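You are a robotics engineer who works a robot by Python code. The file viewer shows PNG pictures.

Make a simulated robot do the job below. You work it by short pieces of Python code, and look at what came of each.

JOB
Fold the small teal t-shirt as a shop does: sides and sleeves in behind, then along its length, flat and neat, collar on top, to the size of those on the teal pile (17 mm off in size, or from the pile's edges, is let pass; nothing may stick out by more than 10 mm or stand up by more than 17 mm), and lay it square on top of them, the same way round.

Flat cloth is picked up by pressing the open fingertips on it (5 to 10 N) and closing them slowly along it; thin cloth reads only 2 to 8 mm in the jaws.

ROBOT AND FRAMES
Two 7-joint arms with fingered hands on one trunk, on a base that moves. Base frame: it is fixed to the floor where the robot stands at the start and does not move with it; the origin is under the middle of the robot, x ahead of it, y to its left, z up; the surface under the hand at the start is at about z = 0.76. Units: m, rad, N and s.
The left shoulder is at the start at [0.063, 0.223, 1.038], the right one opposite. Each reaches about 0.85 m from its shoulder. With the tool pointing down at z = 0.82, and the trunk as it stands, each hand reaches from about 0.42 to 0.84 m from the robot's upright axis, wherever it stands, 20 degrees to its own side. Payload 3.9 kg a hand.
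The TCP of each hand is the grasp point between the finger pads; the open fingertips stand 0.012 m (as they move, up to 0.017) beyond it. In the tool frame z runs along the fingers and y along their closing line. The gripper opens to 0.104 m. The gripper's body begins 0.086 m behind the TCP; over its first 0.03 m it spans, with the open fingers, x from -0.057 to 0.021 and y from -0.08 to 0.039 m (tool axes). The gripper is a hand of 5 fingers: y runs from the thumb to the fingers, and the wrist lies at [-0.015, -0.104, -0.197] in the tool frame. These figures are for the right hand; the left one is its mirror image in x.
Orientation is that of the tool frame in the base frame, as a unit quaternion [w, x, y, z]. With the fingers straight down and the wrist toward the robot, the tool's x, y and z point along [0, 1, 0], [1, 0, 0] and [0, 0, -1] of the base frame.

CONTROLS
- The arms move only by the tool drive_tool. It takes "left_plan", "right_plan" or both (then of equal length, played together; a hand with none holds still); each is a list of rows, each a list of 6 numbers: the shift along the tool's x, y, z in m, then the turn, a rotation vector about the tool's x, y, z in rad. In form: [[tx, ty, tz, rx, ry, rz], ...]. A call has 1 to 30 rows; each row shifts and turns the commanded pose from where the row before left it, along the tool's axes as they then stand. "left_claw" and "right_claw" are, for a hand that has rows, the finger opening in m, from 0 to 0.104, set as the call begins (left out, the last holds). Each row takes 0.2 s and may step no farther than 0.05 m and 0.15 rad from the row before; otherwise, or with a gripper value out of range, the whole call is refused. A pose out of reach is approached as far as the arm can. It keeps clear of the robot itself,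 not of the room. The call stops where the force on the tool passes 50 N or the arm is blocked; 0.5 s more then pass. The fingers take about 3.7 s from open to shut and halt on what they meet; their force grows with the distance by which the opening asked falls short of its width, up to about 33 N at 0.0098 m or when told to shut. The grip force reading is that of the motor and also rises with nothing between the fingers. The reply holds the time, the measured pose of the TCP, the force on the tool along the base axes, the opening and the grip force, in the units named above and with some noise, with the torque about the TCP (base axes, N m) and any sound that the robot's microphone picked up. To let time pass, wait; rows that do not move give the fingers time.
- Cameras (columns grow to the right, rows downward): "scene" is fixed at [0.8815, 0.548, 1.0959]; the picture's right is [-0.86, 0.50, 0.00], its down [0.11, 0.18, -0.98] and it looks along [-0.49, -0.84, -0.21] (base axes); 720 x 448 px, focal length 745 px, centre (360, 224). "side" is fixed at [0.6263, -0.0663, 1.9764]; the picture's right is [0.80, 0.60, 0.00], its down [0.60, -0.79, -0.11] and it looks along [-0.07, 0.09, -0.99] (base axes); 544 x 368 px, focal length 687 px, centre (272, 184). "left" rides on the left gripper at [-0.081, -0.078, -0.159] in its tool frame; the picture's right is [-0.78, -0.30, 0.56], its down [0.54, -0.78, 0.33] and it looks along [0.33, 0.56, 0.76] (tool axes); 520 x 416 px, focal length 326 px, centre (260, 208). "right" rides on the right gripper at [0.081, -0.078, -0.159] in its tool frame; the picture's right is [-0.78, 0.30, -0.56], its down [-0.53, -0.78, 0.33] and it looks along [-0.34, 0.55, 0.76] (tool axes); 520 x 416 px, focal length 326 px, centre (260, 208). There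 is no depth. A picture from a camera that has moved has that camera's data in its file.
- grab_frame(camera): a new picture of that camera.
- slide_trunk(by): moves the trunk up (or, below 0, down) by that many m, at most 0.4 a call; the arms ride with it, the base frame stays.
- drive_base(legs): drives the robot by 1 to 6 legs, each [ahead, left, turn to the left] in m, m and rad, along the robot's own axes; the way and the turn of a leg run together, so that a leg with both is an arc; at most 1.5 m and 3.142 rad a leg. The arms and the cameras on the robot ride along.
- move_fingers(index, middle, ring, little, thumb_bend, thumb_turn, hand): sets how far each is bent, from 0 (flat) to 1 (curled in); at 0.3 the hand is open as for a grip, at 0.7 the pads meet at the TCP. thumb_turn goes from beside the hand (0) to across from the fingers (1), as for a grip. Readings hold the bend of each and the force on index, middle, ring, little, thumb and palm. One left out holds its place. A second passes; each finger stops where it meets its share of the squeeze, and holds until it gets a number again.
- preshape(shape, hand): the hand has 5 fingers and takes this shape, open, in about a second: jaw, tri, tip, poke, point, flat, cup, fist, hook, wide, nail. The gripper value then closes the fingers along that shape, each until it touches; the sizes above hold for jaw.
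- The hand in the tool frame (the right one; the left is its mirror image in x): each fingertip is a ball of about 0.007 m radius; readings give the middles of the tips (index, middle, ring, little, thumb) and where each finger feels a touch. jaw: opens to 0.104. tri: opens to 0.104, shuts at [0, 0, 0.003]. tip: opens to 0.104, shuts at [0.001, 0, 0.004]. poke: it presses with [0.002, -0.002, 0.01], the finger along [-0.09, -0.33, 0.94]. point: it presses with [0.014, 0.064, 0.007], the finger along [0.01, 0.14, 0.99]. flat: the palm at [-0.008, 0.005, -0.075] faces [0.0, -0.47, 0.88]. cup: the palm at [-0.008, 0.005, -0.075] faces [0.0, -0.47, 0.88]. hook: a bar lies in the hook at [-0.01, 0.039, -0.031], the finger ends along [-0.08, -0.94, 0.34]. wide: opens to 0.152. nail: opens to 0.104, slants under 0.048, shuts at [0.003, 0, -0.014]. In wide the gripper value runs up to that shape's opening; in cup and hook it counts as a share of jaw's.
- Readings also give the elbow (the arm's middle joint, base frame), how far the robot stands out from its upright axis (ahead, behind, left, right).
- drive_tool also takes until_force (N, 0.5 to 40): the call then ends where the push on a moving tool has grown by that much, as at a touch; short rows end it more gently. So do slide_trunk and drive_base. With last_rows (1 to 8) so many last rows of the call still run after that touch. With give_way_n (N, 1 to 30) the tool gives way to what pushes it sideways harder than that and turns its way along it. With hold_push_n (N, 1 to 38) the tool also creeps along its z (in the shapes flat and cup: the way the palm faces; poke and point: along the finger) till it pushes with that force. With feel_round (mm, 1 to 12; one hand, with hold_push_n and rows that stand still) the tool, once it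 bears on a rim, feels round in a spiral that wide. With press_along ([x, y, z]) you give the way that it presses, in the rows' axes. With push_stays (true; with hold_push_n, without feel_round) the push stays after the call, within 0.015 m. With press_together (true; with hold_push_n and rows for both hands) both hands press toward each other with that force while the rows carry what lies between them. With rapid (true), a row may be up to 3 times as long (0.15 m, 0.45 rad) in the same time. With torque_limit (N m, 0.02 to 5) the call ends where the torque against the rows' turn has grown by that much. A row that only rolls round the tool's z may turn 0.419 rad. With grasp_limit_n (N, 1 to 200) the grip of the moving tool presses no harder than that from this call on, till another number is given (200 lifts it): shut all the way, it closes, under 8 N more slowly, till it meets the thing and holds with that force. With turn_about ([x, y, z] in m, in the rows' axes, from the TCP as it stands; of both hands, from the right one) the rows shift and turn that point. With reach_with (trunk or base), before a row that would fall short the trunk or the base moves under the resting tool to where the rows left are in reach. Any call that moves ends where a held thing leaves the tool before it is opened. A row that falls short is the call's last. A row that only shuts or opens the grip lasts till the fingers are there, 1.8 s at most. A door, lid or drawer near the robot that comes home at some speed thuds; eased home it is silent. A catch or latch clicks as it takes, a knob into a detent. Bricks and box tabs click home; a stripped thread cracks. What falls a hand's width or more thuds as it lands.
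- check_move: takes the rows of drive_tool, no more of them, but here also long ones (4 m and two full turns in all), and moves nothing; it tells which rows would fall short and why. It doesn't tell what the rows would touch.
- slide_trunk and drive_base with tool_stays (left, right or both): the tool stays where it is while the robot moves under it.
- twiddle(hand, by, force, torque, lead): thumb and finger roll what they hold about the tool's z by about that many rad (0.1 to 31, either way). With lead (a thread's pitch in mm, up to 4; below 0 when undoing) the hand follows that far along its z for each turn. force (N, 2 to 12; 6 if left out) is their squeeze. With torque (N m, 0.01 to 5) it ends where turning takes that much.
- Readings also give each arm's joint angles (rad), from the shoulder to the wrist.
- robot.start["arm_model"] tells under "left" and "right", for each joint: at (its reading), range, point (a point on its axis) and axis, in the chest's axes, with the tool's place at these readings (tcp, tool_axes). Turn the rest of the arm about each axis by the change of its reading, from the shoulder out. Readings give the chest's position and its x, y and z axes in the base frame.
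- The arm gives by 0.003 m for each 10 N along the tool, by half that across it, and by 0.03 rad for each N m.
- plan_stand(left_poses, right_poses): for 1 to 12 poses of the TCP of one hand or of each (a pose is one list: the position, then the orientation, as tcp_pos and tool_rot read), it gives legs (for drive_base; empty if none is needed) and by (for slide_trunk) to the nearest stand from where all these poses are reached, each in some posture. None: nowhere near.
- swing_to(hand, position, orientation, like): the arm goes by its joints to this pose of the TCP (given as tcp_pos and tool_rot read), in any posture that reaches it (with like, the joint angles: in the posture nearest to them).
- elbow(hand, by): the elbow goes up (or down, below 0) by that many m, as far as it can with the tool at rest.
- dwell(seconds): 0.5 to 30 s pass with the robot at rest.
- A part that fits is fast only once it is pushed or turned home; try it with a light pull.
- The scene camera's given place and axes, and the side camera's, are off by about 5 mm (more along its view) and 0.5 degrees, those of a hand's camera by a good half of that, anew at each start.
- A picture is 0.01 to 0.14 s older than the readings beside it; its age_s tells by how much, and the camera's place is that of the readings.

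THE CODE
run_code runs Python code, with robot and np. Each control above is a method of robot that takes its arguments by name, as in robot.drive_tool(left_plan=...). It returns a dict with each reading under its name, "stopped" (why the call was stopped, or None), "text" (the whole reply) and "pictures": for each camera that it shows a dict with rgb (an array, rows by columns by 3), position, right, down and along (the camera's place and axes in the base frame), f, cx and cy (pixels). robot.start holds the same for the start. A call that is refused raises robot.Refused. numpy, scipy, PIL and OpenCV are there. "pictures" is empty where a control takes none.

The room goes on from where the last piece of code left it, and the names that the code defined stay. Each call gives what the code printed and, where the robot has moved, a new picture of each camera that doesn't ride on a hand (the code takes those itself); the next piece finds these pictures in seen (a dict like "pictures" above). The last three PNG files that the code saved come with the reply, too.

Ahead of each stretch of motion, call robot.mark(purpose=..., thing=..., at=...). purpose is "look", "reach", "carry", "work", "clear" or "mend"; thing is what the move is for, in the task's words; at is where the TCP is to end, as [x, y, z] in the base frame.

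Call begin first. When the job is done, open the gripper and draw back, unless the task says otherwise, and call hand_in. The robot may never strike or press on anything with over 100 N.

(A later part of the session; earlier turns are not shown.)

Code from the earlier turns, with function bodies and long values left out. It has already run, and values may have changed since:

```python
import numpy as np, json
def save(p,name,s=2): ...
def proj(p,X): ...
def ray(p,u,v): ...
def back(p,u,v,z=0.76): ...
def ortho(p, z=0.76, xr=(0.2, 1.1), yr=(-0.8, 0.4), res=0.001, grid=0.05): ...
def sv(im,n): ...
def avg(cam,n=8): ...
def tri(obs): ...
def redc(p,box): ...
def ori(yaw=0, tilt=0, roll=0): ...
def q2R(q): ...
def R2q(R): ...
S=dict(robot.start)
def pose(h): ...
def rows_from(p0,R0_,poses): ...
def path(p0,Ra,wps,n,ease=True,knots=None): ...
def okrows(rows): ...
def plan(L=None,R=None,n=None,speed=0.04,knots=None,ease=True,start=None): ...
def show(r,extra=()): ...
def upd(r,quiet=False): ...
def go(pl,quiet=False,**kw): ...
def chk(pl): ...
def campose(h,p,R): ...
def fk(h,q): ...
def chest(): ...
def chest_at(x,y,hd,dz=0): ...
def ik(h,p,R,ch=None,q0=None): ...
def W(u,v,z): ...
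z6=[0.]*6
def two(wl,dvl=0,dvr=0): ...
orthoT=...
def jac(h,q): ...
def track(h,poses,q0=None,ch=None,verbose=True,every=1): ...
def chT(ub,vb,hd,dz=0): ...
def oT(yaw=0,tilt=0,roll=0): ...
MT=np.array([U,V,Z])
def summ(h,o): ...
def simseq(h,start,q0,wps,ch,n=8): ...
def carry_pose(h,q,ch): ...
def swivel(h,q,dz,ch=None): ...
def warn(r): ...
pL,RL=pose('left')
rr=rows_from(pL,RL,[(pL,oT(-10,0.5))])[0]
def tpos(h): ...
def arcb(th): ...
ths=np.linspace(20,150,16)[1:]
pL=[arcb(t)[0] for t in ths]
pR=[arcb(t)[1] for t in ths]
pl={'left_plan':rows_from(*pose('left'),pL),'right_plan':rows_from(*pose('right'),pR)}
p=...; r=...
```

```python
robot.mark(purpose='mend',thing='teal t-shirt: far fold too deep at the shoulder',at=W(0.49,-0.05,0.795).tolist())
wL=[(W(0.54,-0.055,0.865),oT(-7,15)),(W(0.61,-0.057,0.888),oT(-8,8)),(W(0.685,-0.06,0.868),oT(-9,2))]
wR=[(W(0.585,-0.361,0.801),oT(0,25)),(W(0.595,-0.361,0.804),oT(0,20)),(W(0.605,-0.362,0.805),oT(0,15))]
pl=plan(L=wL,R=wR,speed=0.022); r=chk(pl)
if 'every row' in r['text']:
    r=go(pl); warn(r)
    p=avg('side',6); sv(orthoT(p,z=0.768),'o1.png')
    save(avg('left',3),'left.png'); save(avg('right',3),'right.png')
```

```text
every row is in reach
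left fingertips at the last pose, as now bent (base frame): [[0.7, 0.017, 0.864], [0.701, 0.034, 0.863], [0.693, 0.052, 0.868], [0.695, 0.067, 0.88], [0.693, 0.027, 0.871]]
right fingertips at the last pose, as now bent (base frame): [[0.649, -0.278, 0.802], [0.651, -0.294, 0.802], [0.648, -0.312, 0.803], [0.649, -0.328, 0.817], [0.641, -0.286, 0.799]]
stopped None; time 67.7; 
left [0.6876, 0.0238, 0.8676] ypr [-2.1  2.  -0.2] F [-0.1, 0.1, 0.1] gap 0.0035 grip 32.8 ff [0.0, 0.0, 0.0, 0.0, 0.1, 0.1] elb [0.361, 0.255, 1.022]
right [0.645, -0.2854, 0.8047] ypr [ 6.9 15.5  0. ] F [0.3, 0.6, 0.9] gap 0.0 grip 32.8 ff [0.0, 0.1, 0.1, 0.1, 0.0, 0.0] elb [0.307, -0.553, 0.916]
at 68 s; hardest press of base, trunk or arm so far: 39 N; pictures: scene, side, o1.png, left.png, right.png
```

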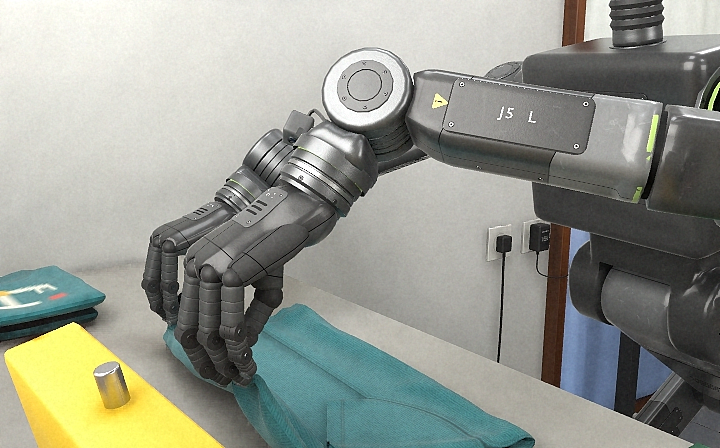

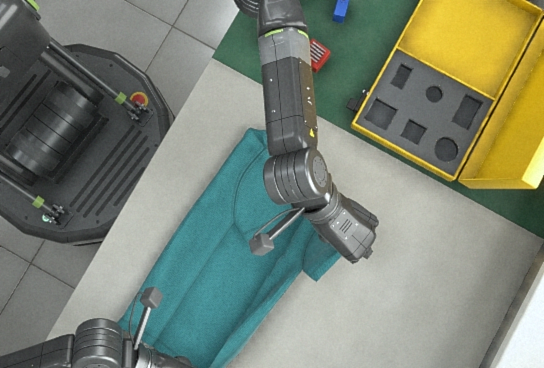

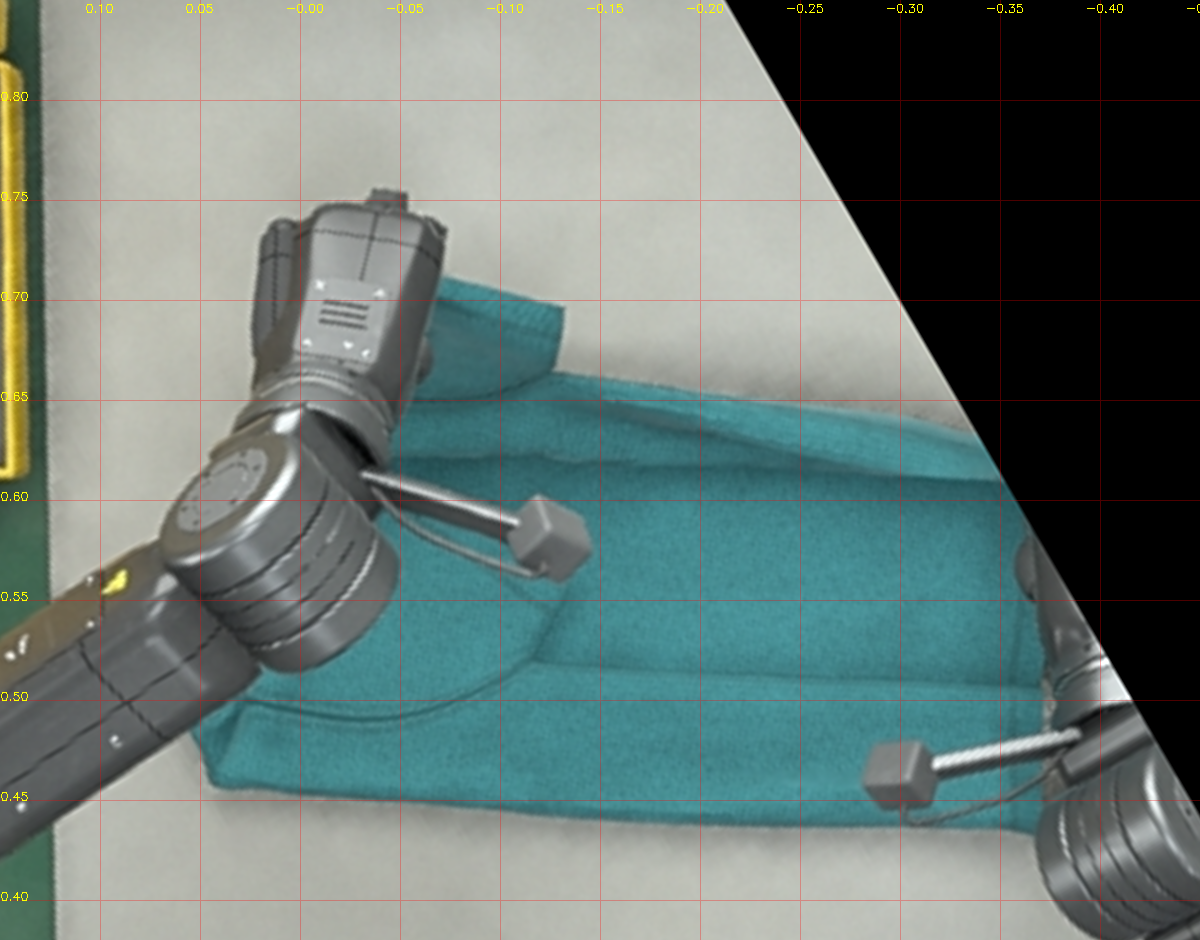

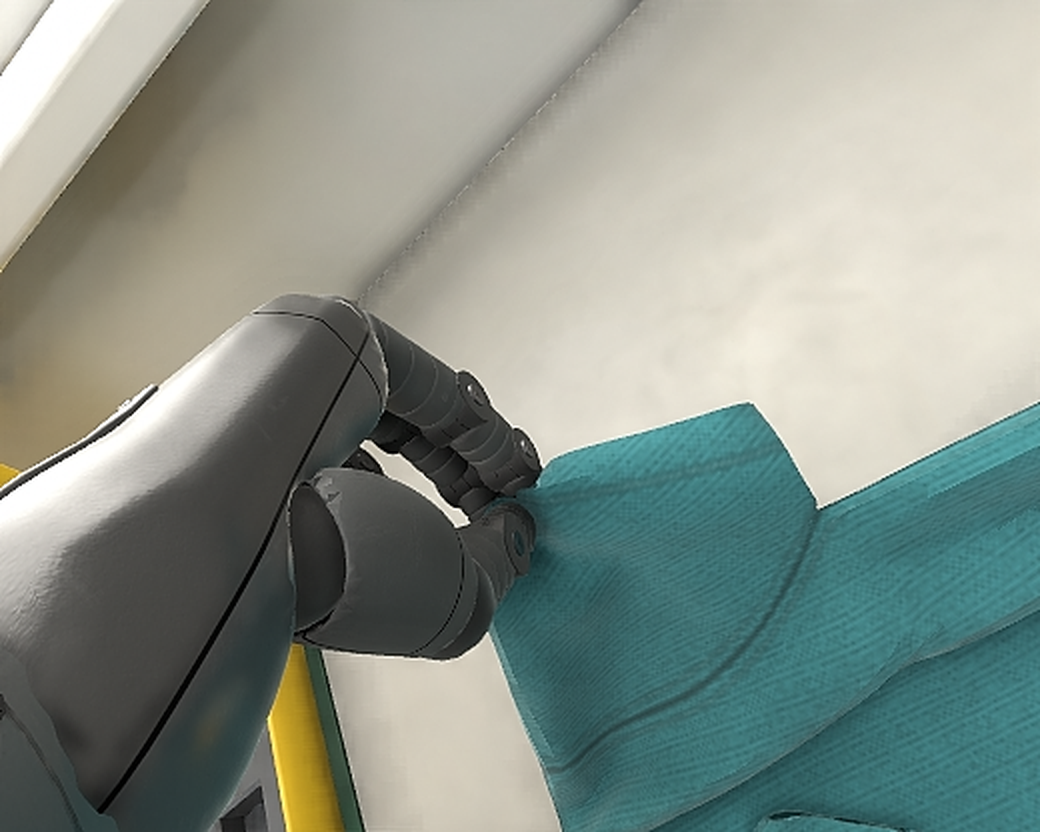

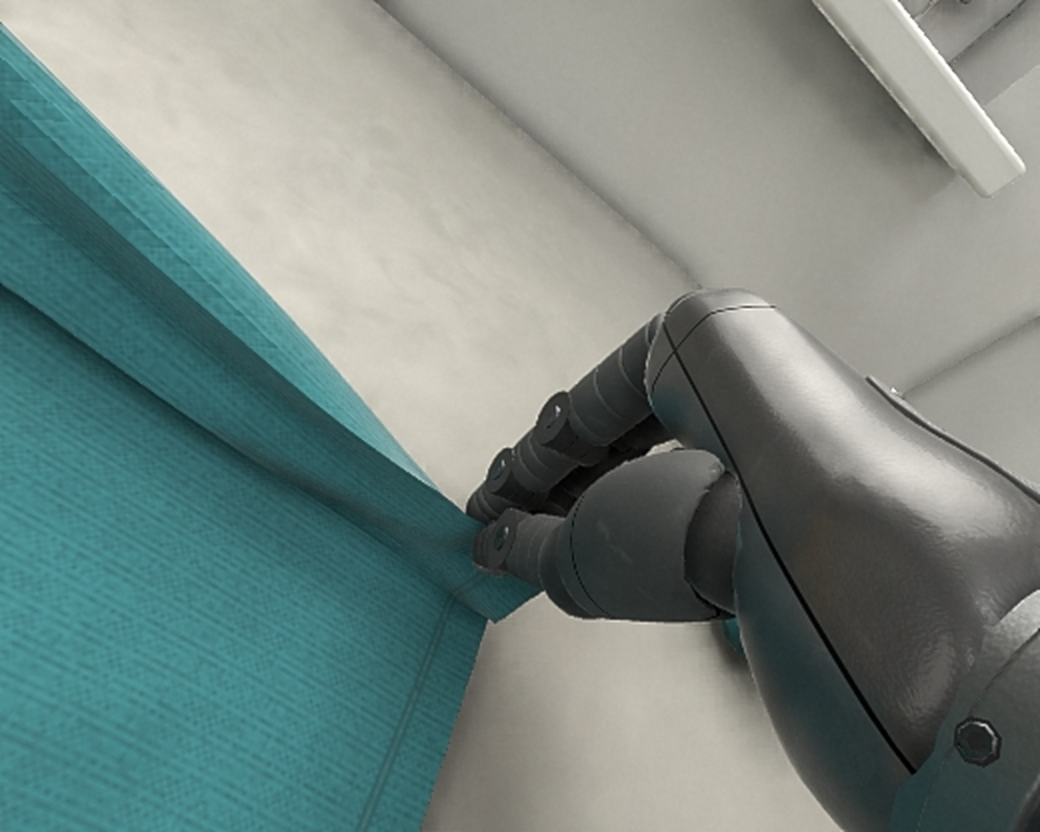

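```python
robot.mark(purpose='work',thing='teal t-shirt: fold the far side and sleeve in',at=W(0.49,-0.05,0.795).tolist())
wL=[(W(0.635,-0.056,0.853),oT(-8,10)),(W(0.575,-0.052,0.83),oT(-6,18)),(W(0.52,-0.049,0.808),oT(-5,24))]
wR=[(W(0.596,-0.361,0.801),oT(0,22)),(W(0.585,-0.361,0.797),oT(0,29)),(W(0.574,-0.360,0.792),oT(0,35))]
pl=plan(L=wL,R=wR,speed=0.018); r=chk(pl)
if 'every row' in r['text']:
    r=go(pl); warn(r)
    p=avg('side',6); sv(orthoT(p,z=0.768),'o1.png')
    save(avg('left',3),'left.png'); save(avg('right',3),'right.png')
```

```text
every row is in reach
left fingertips at the last pose, as now bent (base frame): [[0.536, 0.009, 0.81], [0.536, 0.026, 0.809], [0.525, 0.043, 0.81], [0.521, 0.058, 0.821], [0.525, 0.018, 0.813]]
right fingertips at the last pose, as now bent (base frame): [[0.618, -0.28, 0.791], [0.62, -0.296, 0.791], [0.617, -0.314, 0.791], [0.613, -0.331, 0.803], [0.612, -0.288, 0.786]]
stopped None; time 70.7; 
left [0.5217, 0.0147, 0.8083] ypr [ 1.6 24.1  0.1] F [0.2, 0.3, 0.0] gap 0.0035 grip 32.9 ff [0.0, 0.0, 0.0, 0.1, 0.1, 0.0] elb [0.295, 0.323, 0.958]
right [0.6126, -0.2875, 0.7922] ypr [ 6.9 34.6  0. ] F [0.6, 1.3, 0.7] gap 0.0 grip 33.0 ff [0.0, 0.0, 0.0, 0.0, 0.0, 0.0] elb [0.25, -0.579, 0.874]
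at 71 s; hardest press of base, trunk or arm so far: 39 N; pictures: scene, side, o1.png, left.png, right.png
```

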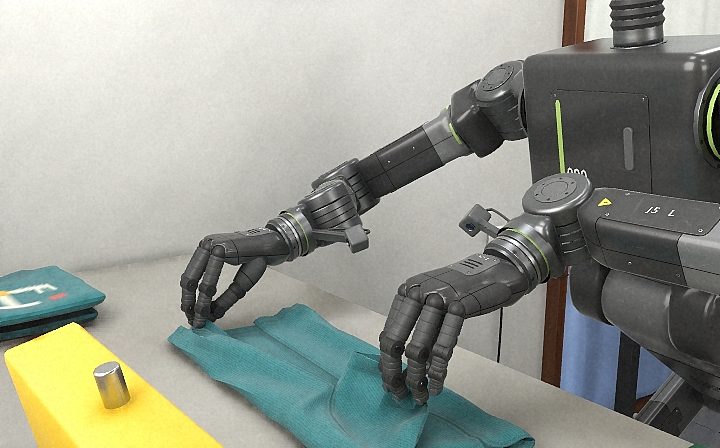

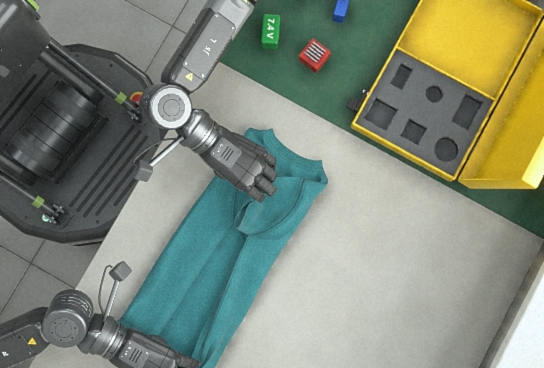

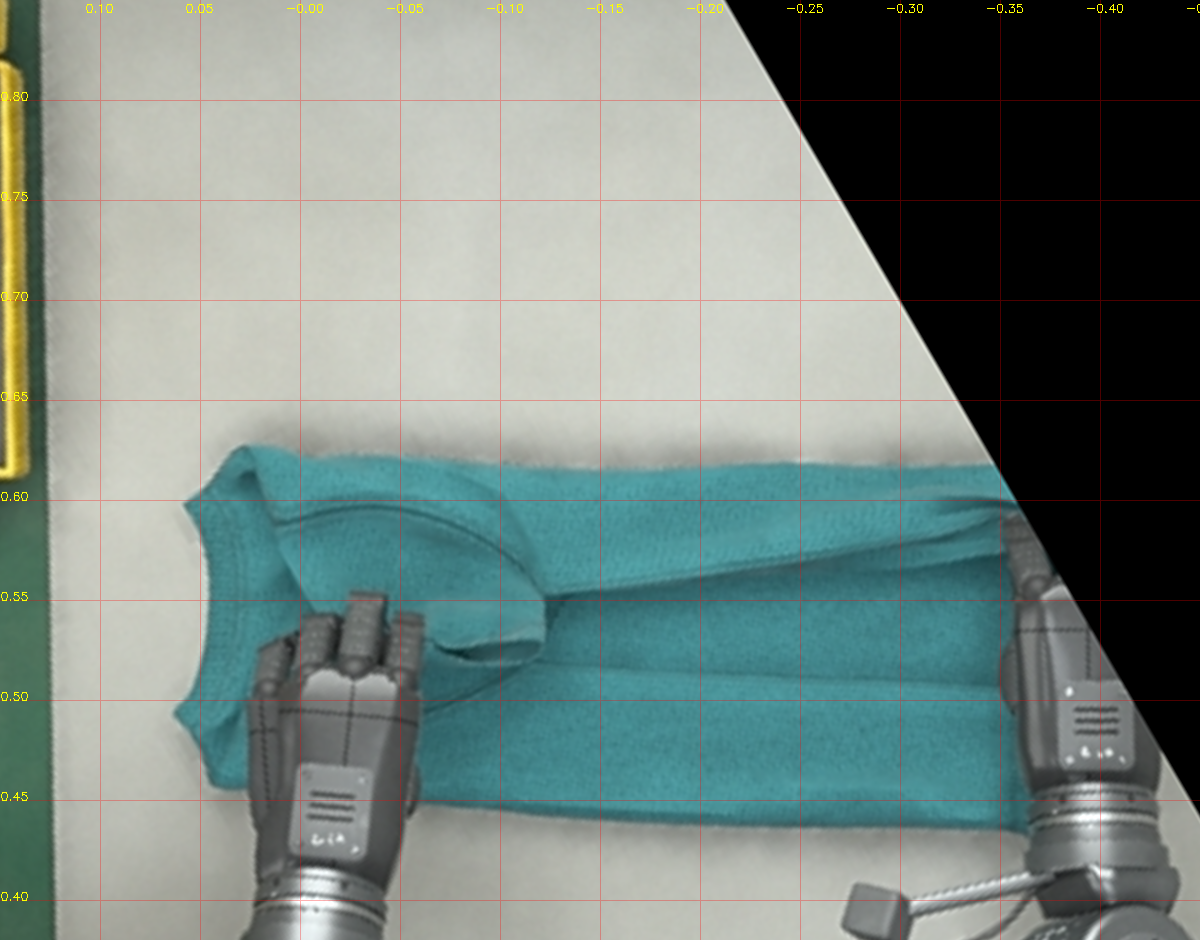

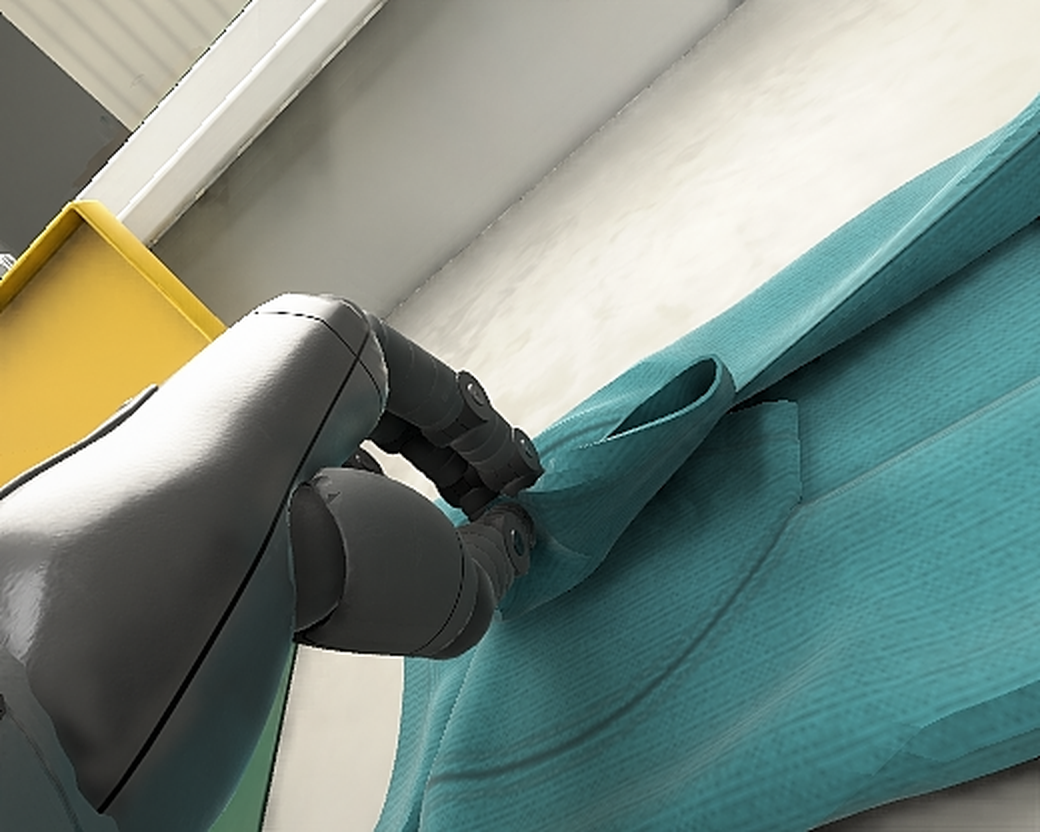

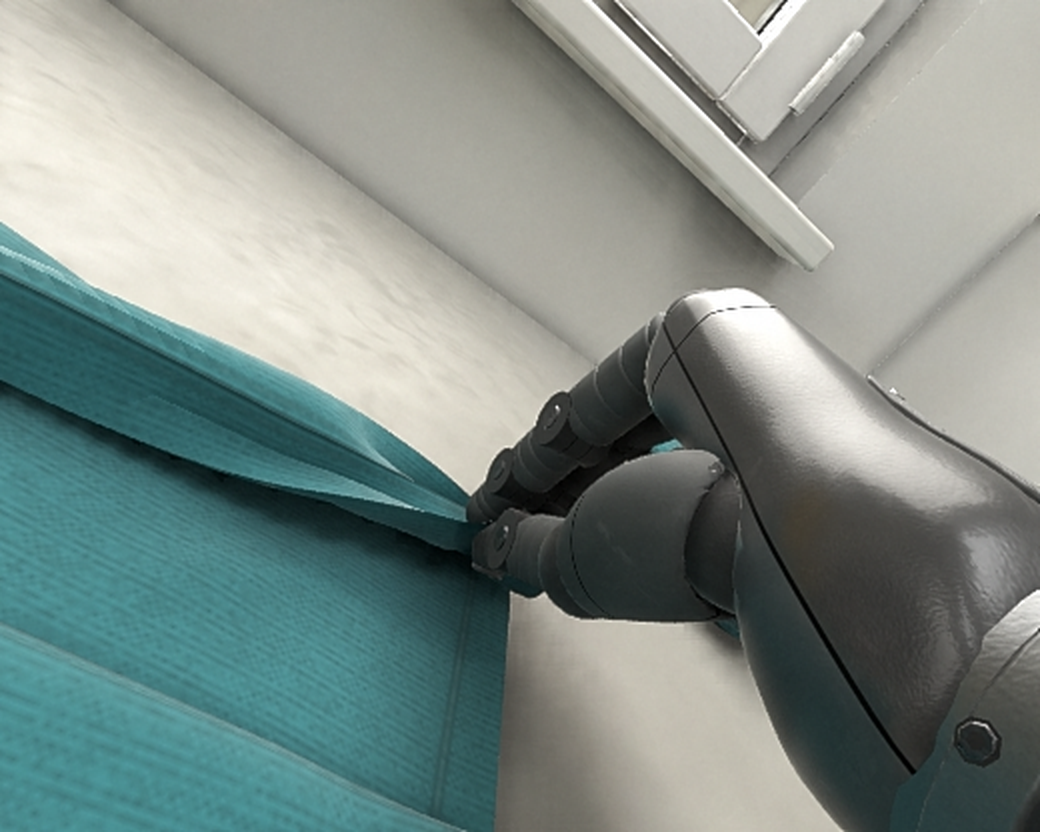

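```python
wL=[(W(0.503,-0.049,0.794),oT(-5,34))]; wR=[(W(0.559,-0.360,0.787),oT(0,40))]
print(summ('left',track('left',path(*pose('left'),wL,4),verbose=False)),summ('right',track('right',path(*pose('right'),wR,4),verbose=False)))
pl=plan(L=wL,R=wR,n=5); r=chk(pl)
if 'every row' in r['text']:
    r=go(pl); warn(r)
    p=avg('side',6); sv(orthoT(p,z=0.768),'o1.png')
    save(avg('left',3),'left.png'); save(avg('right',3),'right.png')
```

```text
l err 0.000 minmargin j4 0.16 q4min 2.33 elb zmin 0.931 (u 0.32) v[0.28,0.29] r err 0.000 minmargin j4 0.46 q4min 2.03 elb zmin 0.861 (u 0.16) v[-0.61,-0.61]
every row is in reach
left fingertips at the last pose, as now bent (base frame): [[0.519, 0.007, 0.798], [0.519, 0.024, 0.797], [0.508, 0.041, 0.796], [0.502, 0.056, 0.807], [0.508, 0.016, 0.799]]
right fingertips at the last pose, as now bent (base frame): [[0.604, -0.282, 0.786], [0.606, -0.298, 0.786], [0.603, -0.316, 0.786], [0.598, -0.333, 0.797], [0.598, -0.289, 0.781]]
stopped None; time 72.1; 
left [0.5049, 0.0122, 0.7946] ypr [ 2.4 33.8 -0.3] F [0.2, 0.1, -0.2] gap 0.0035 grip 33.2 ff [0.0, 0.0, 0.1, 0.0, 0.0, 0.1] elb [0.288, 0.321, 0.934]
right [0.5995, -0.2892, 0.7873] ypr [ 7.1 40.1  0. ] F [0.1, 1.5, 0.4] gap 0.0 grip 32.9 ff [0.0, 0.0, 0.0, 0.0, 0.0, 0.1] elb [0.232, -0.585, 0.864]
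at 72 s; hardest press of base, trunk or arm so far: 39 N; pictures: scene, side, o1.png, left.png, right.png
```

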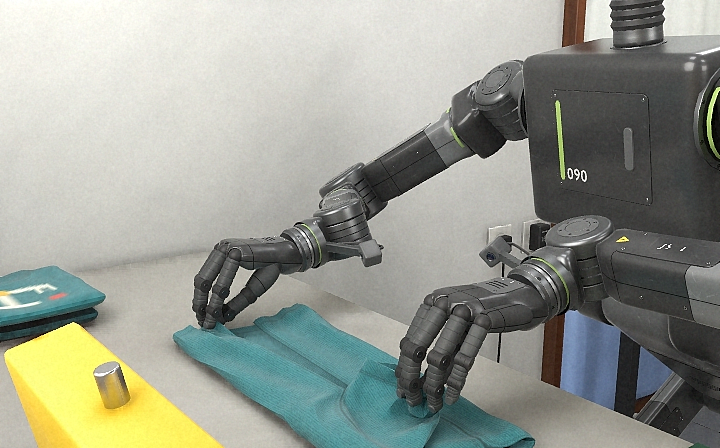

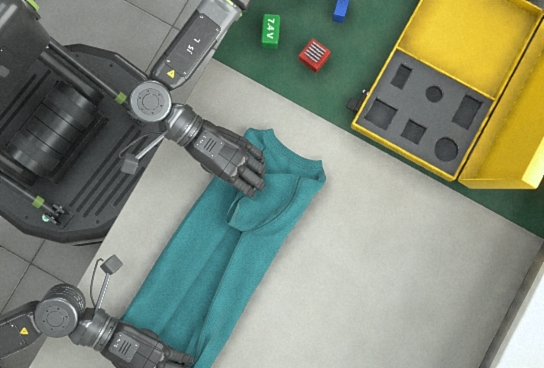

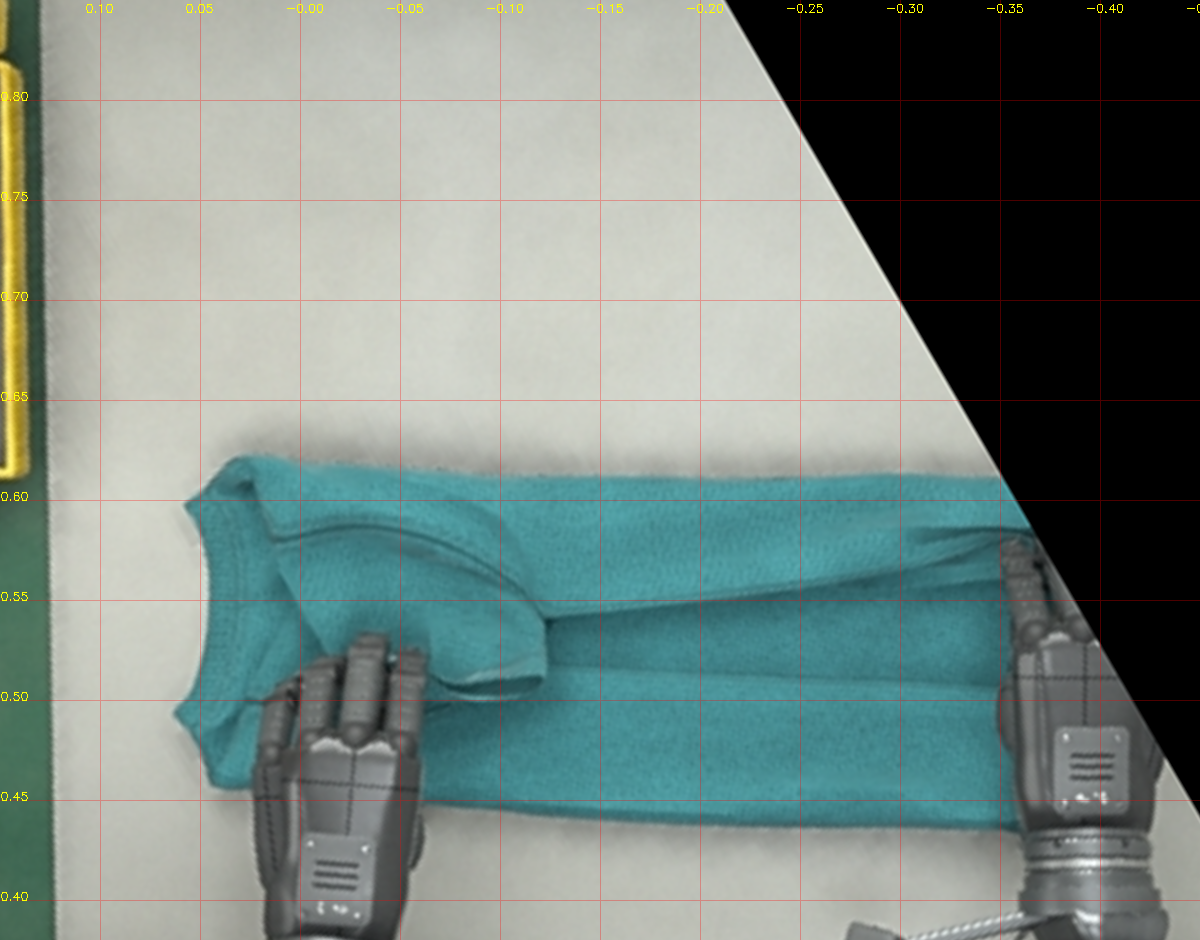

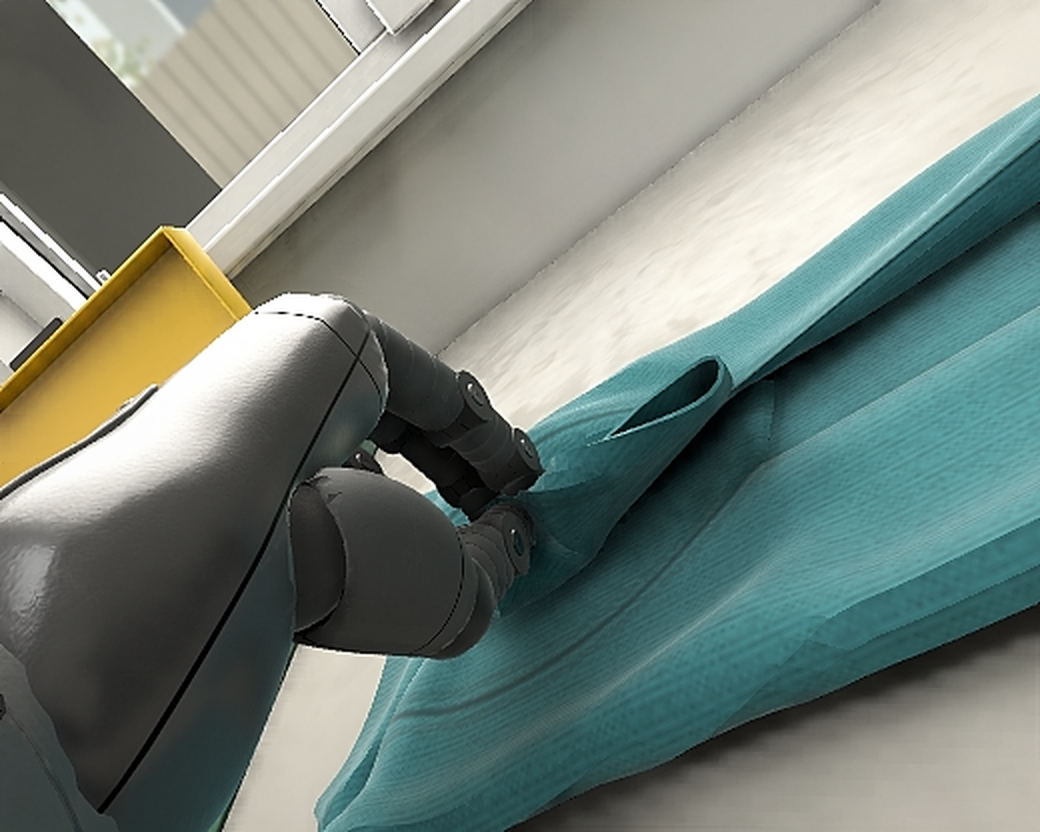

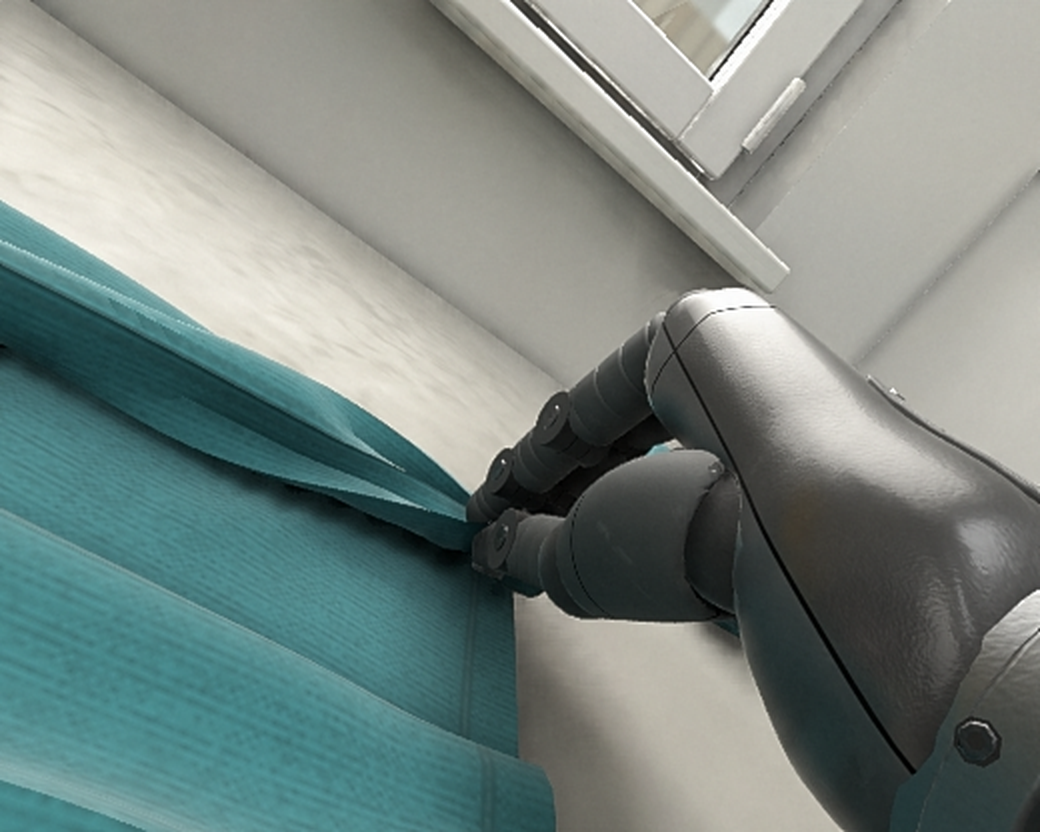

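```python
robot.mark(purpose='clear',thing='teal t-shirt, second side fold',at=W(0.53,-0.36,0.90).tolist())
pl=plan(L=[(W(0.501,-0.049,0.798),oT(-5,34))],R=[(W(0.557,-0.360,0.790),oT(0,40))],n=4)
r=go(pl,left_claw=0.024,right_claw=0.022); warn(r)
wL=[(W(0.482,-0.049,0.815),oT(-8,30)),(W(0.48,-0.04,0.86),oT(-20,15)),(W(0.50,-0.02,0.93),oT(-35,5))]; wR=[(W(0.538,-0.360,0.805),oT(0,38)),(W(0.52,-0.36,0.85),oT(8,28)),(W(0.50,-0.37,0.92),oT(20,15))]
pl=plan(L=wL,R=wR,speed=0.025); n=len(pl['left_plan'])
print(summ('left',track('left',path(*pose('left'),wL,n),verbose=False)),summ('right',track('right',path(*pose('right'),wR,n),verbose=False)))
r=chk(pl)
save(avg('left',3),'left.png'); save(avg('right',3),'right.png')
```

```text
stopped None; time 73.2; 
left [0.5037, 0.0126, 0.797] ypr [ 2.1 34.1  0.2] F [-0.1, 0.4, 0.0] gap 0.0252 grip 0.1 ff [0.0, 0.0, 0.0, 0.0, 0.1, 0.0] elb [0.288, 0.321, 0.934]
right [0.5962, -0.2899, 0.7895] ypr [ 7.  40.2  0.1] F [0.2, 1.0, 0.7] gap 0.0234 grip 0.0 ff [0.1, 0.1, 0.0, 0.0, 0.0, 0.0] elb [0.23, -0.586, 0.864]
l err 0.000 minmargin j4 0.05 q4min 2.16 elb zmin 0.941 (u 0.32) v[0.29,0.34] r err 0.000 minmargin j4 0.29 q4min 2.12 elb zmin 0.870 (u 0.15) v[-0.65,-0.61]
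every row is in reach
left fingertips at the last pose, as now bent (base frame): [[0.514, 0.026, 0.928], [0.521, 0.042, 0.928], [0.53, 0.057, 0.932], [0.537, 0.068, 0.944], [0.482, 0.051, 0.925]]
right fingertips at the last pose, as now bent (base frame): [[0.556, -0.292, 0.921], [0.564, -0.307, 0.921], [0.571, -0.322, 0.925], [0.577, -0.336, 0.937], [0.526, -0.313, 0.912]]
at 73 s; hardest press of base, trunk or arm so far: 39 N; pictures: scene, side, left.png, right.png
```

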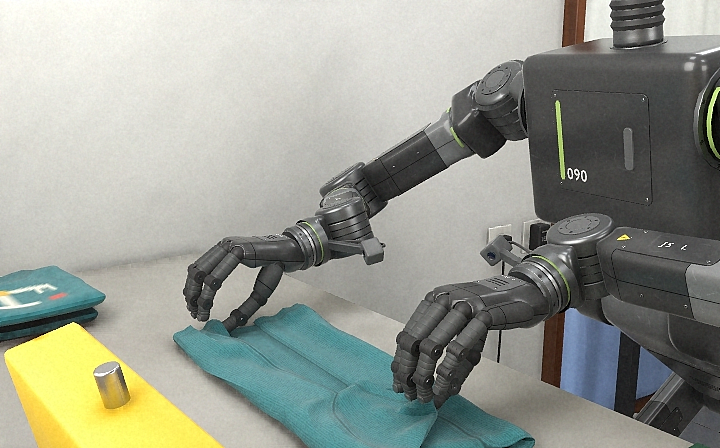

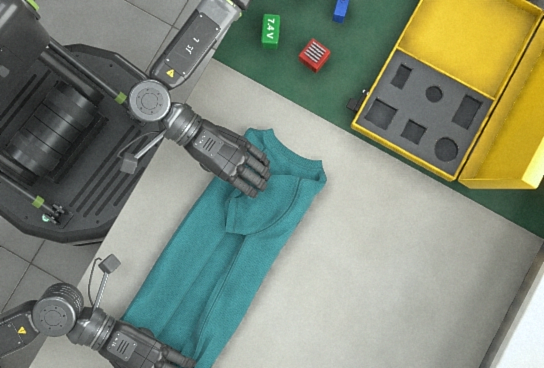

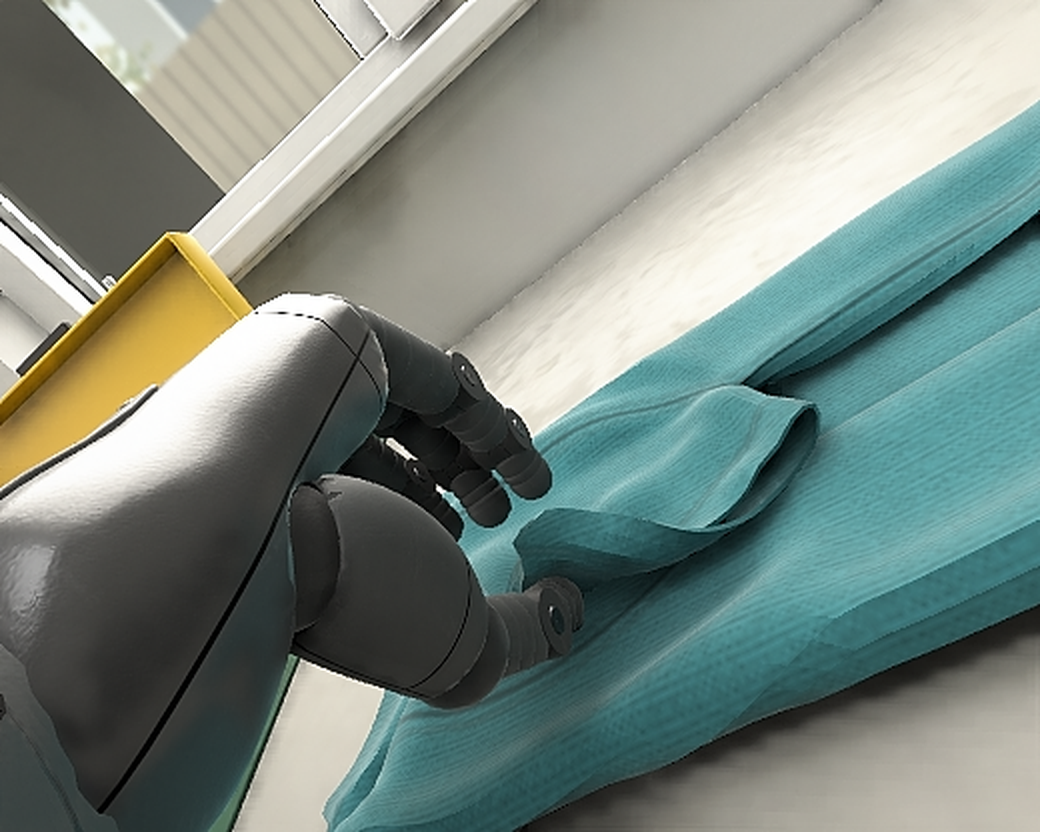

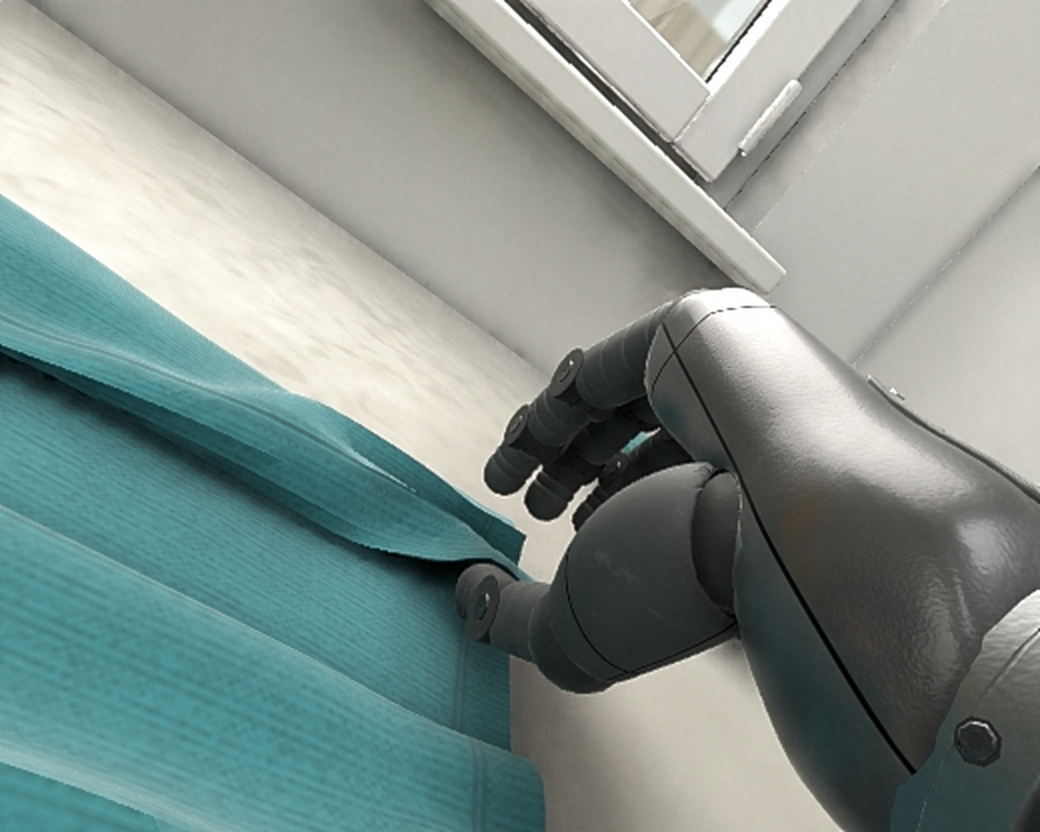

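```python
wL=[(W(0.490,-0.049,0.798),oT(-6,16)),(W(0.474,-0.049,0.796),oT(-8,0)),(W(0.458,-0.049,0.798),oT(-10,-6)),(W(0.46,-0.04,0.85),oT(-20,-6)),(W(0.49,-0.02,0.93),oT(-35,-5))]
wR=[(W(0.548,-0.360,0.792),oT(0,39)),(W(0.535,-0.360,0.802),oT(0,37)),(W(0.525,-0.36,0.825),oT(3,33)),(W(0.515,-0.36,0.87),oT(10,25)),(W(0.50,-0.37,0.93),oT(20,15))]
kn=[0,0.17,0.34,0.47,0.7,1]
pl=plan(L=wL,R=wR,speed=0.025,knots=kn); n=len(pl['left_plan'])
print(n,summ('left',track('left',path(*pose('left'),wL,n,knots=kn),verbose=False)),summ('right',track('right',path(*pose('right'),wR,n,knots=kn),verbose=False)))
r=chk(pl)
if 'every row' in r['text']:
    r=go(pl); warn(r)
    P5={c:avg(c,6) for c in ['scene','side','left','right']}
    sv(orthoT(P5['side'],z=0.768),'o1.png')
    save(P5['left'],'left.png'); save(P5['right'],'right.png')
```

```text
14 l err 0.000 minmargin j4 0.14 q4min 2.07 elb zmin 0.940 (u 0.33) v[0.28,0.31] r err 0.000 minmargin j4 0.28 q4min 2.07 elb zmin 0.865 (u 0.16) v[-0.65,-0.61]
every row is in reach
left fingertips at the last pose, as now bent (base frame): [[0.503, 0.026, 0.924], [0.51, 0.041, 0.924], [0.52, 0.055, 0.928], [0.529, 0.066, 0.94], [0.471, 0.05, 0.929]]
right fingertips at the last pose, as now bent (base frame): [[0.556, -0.292, 0.931], [0.564, -0.307, 0.931], [0.571, -0.322, 0.935], [0.576, -0.336, 0.947], [0.526, -0.313, 0.923]]
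stopped None; time 76.6; 
left [0.4886, 0.0402, 0.9307] ypr [-28.1  -5.2   0. ] F [0.1, 0.2, -0.1] gap 0.0234 grip 0.0 ff [0.1, 0.0, 0.1, 0.0, 0.1, 0.0] elb [0.281, 0.349, 1.046]
right [0.5417, -0.3054, 0.9302] ypr [26.9 14.7 -0. ] F [0.5, 0.7, 0.6] gap 0.0231 grip 0.1 ff [0.0, 0.0, 0.0, 0.1, 0.0, 0.0] elb [0.256, -0.625, 0.991]
at 77 s; hardest press of base, trunk or arm so far: 39 N; pictures: scene, side, o1.png, left.png, right.png
```

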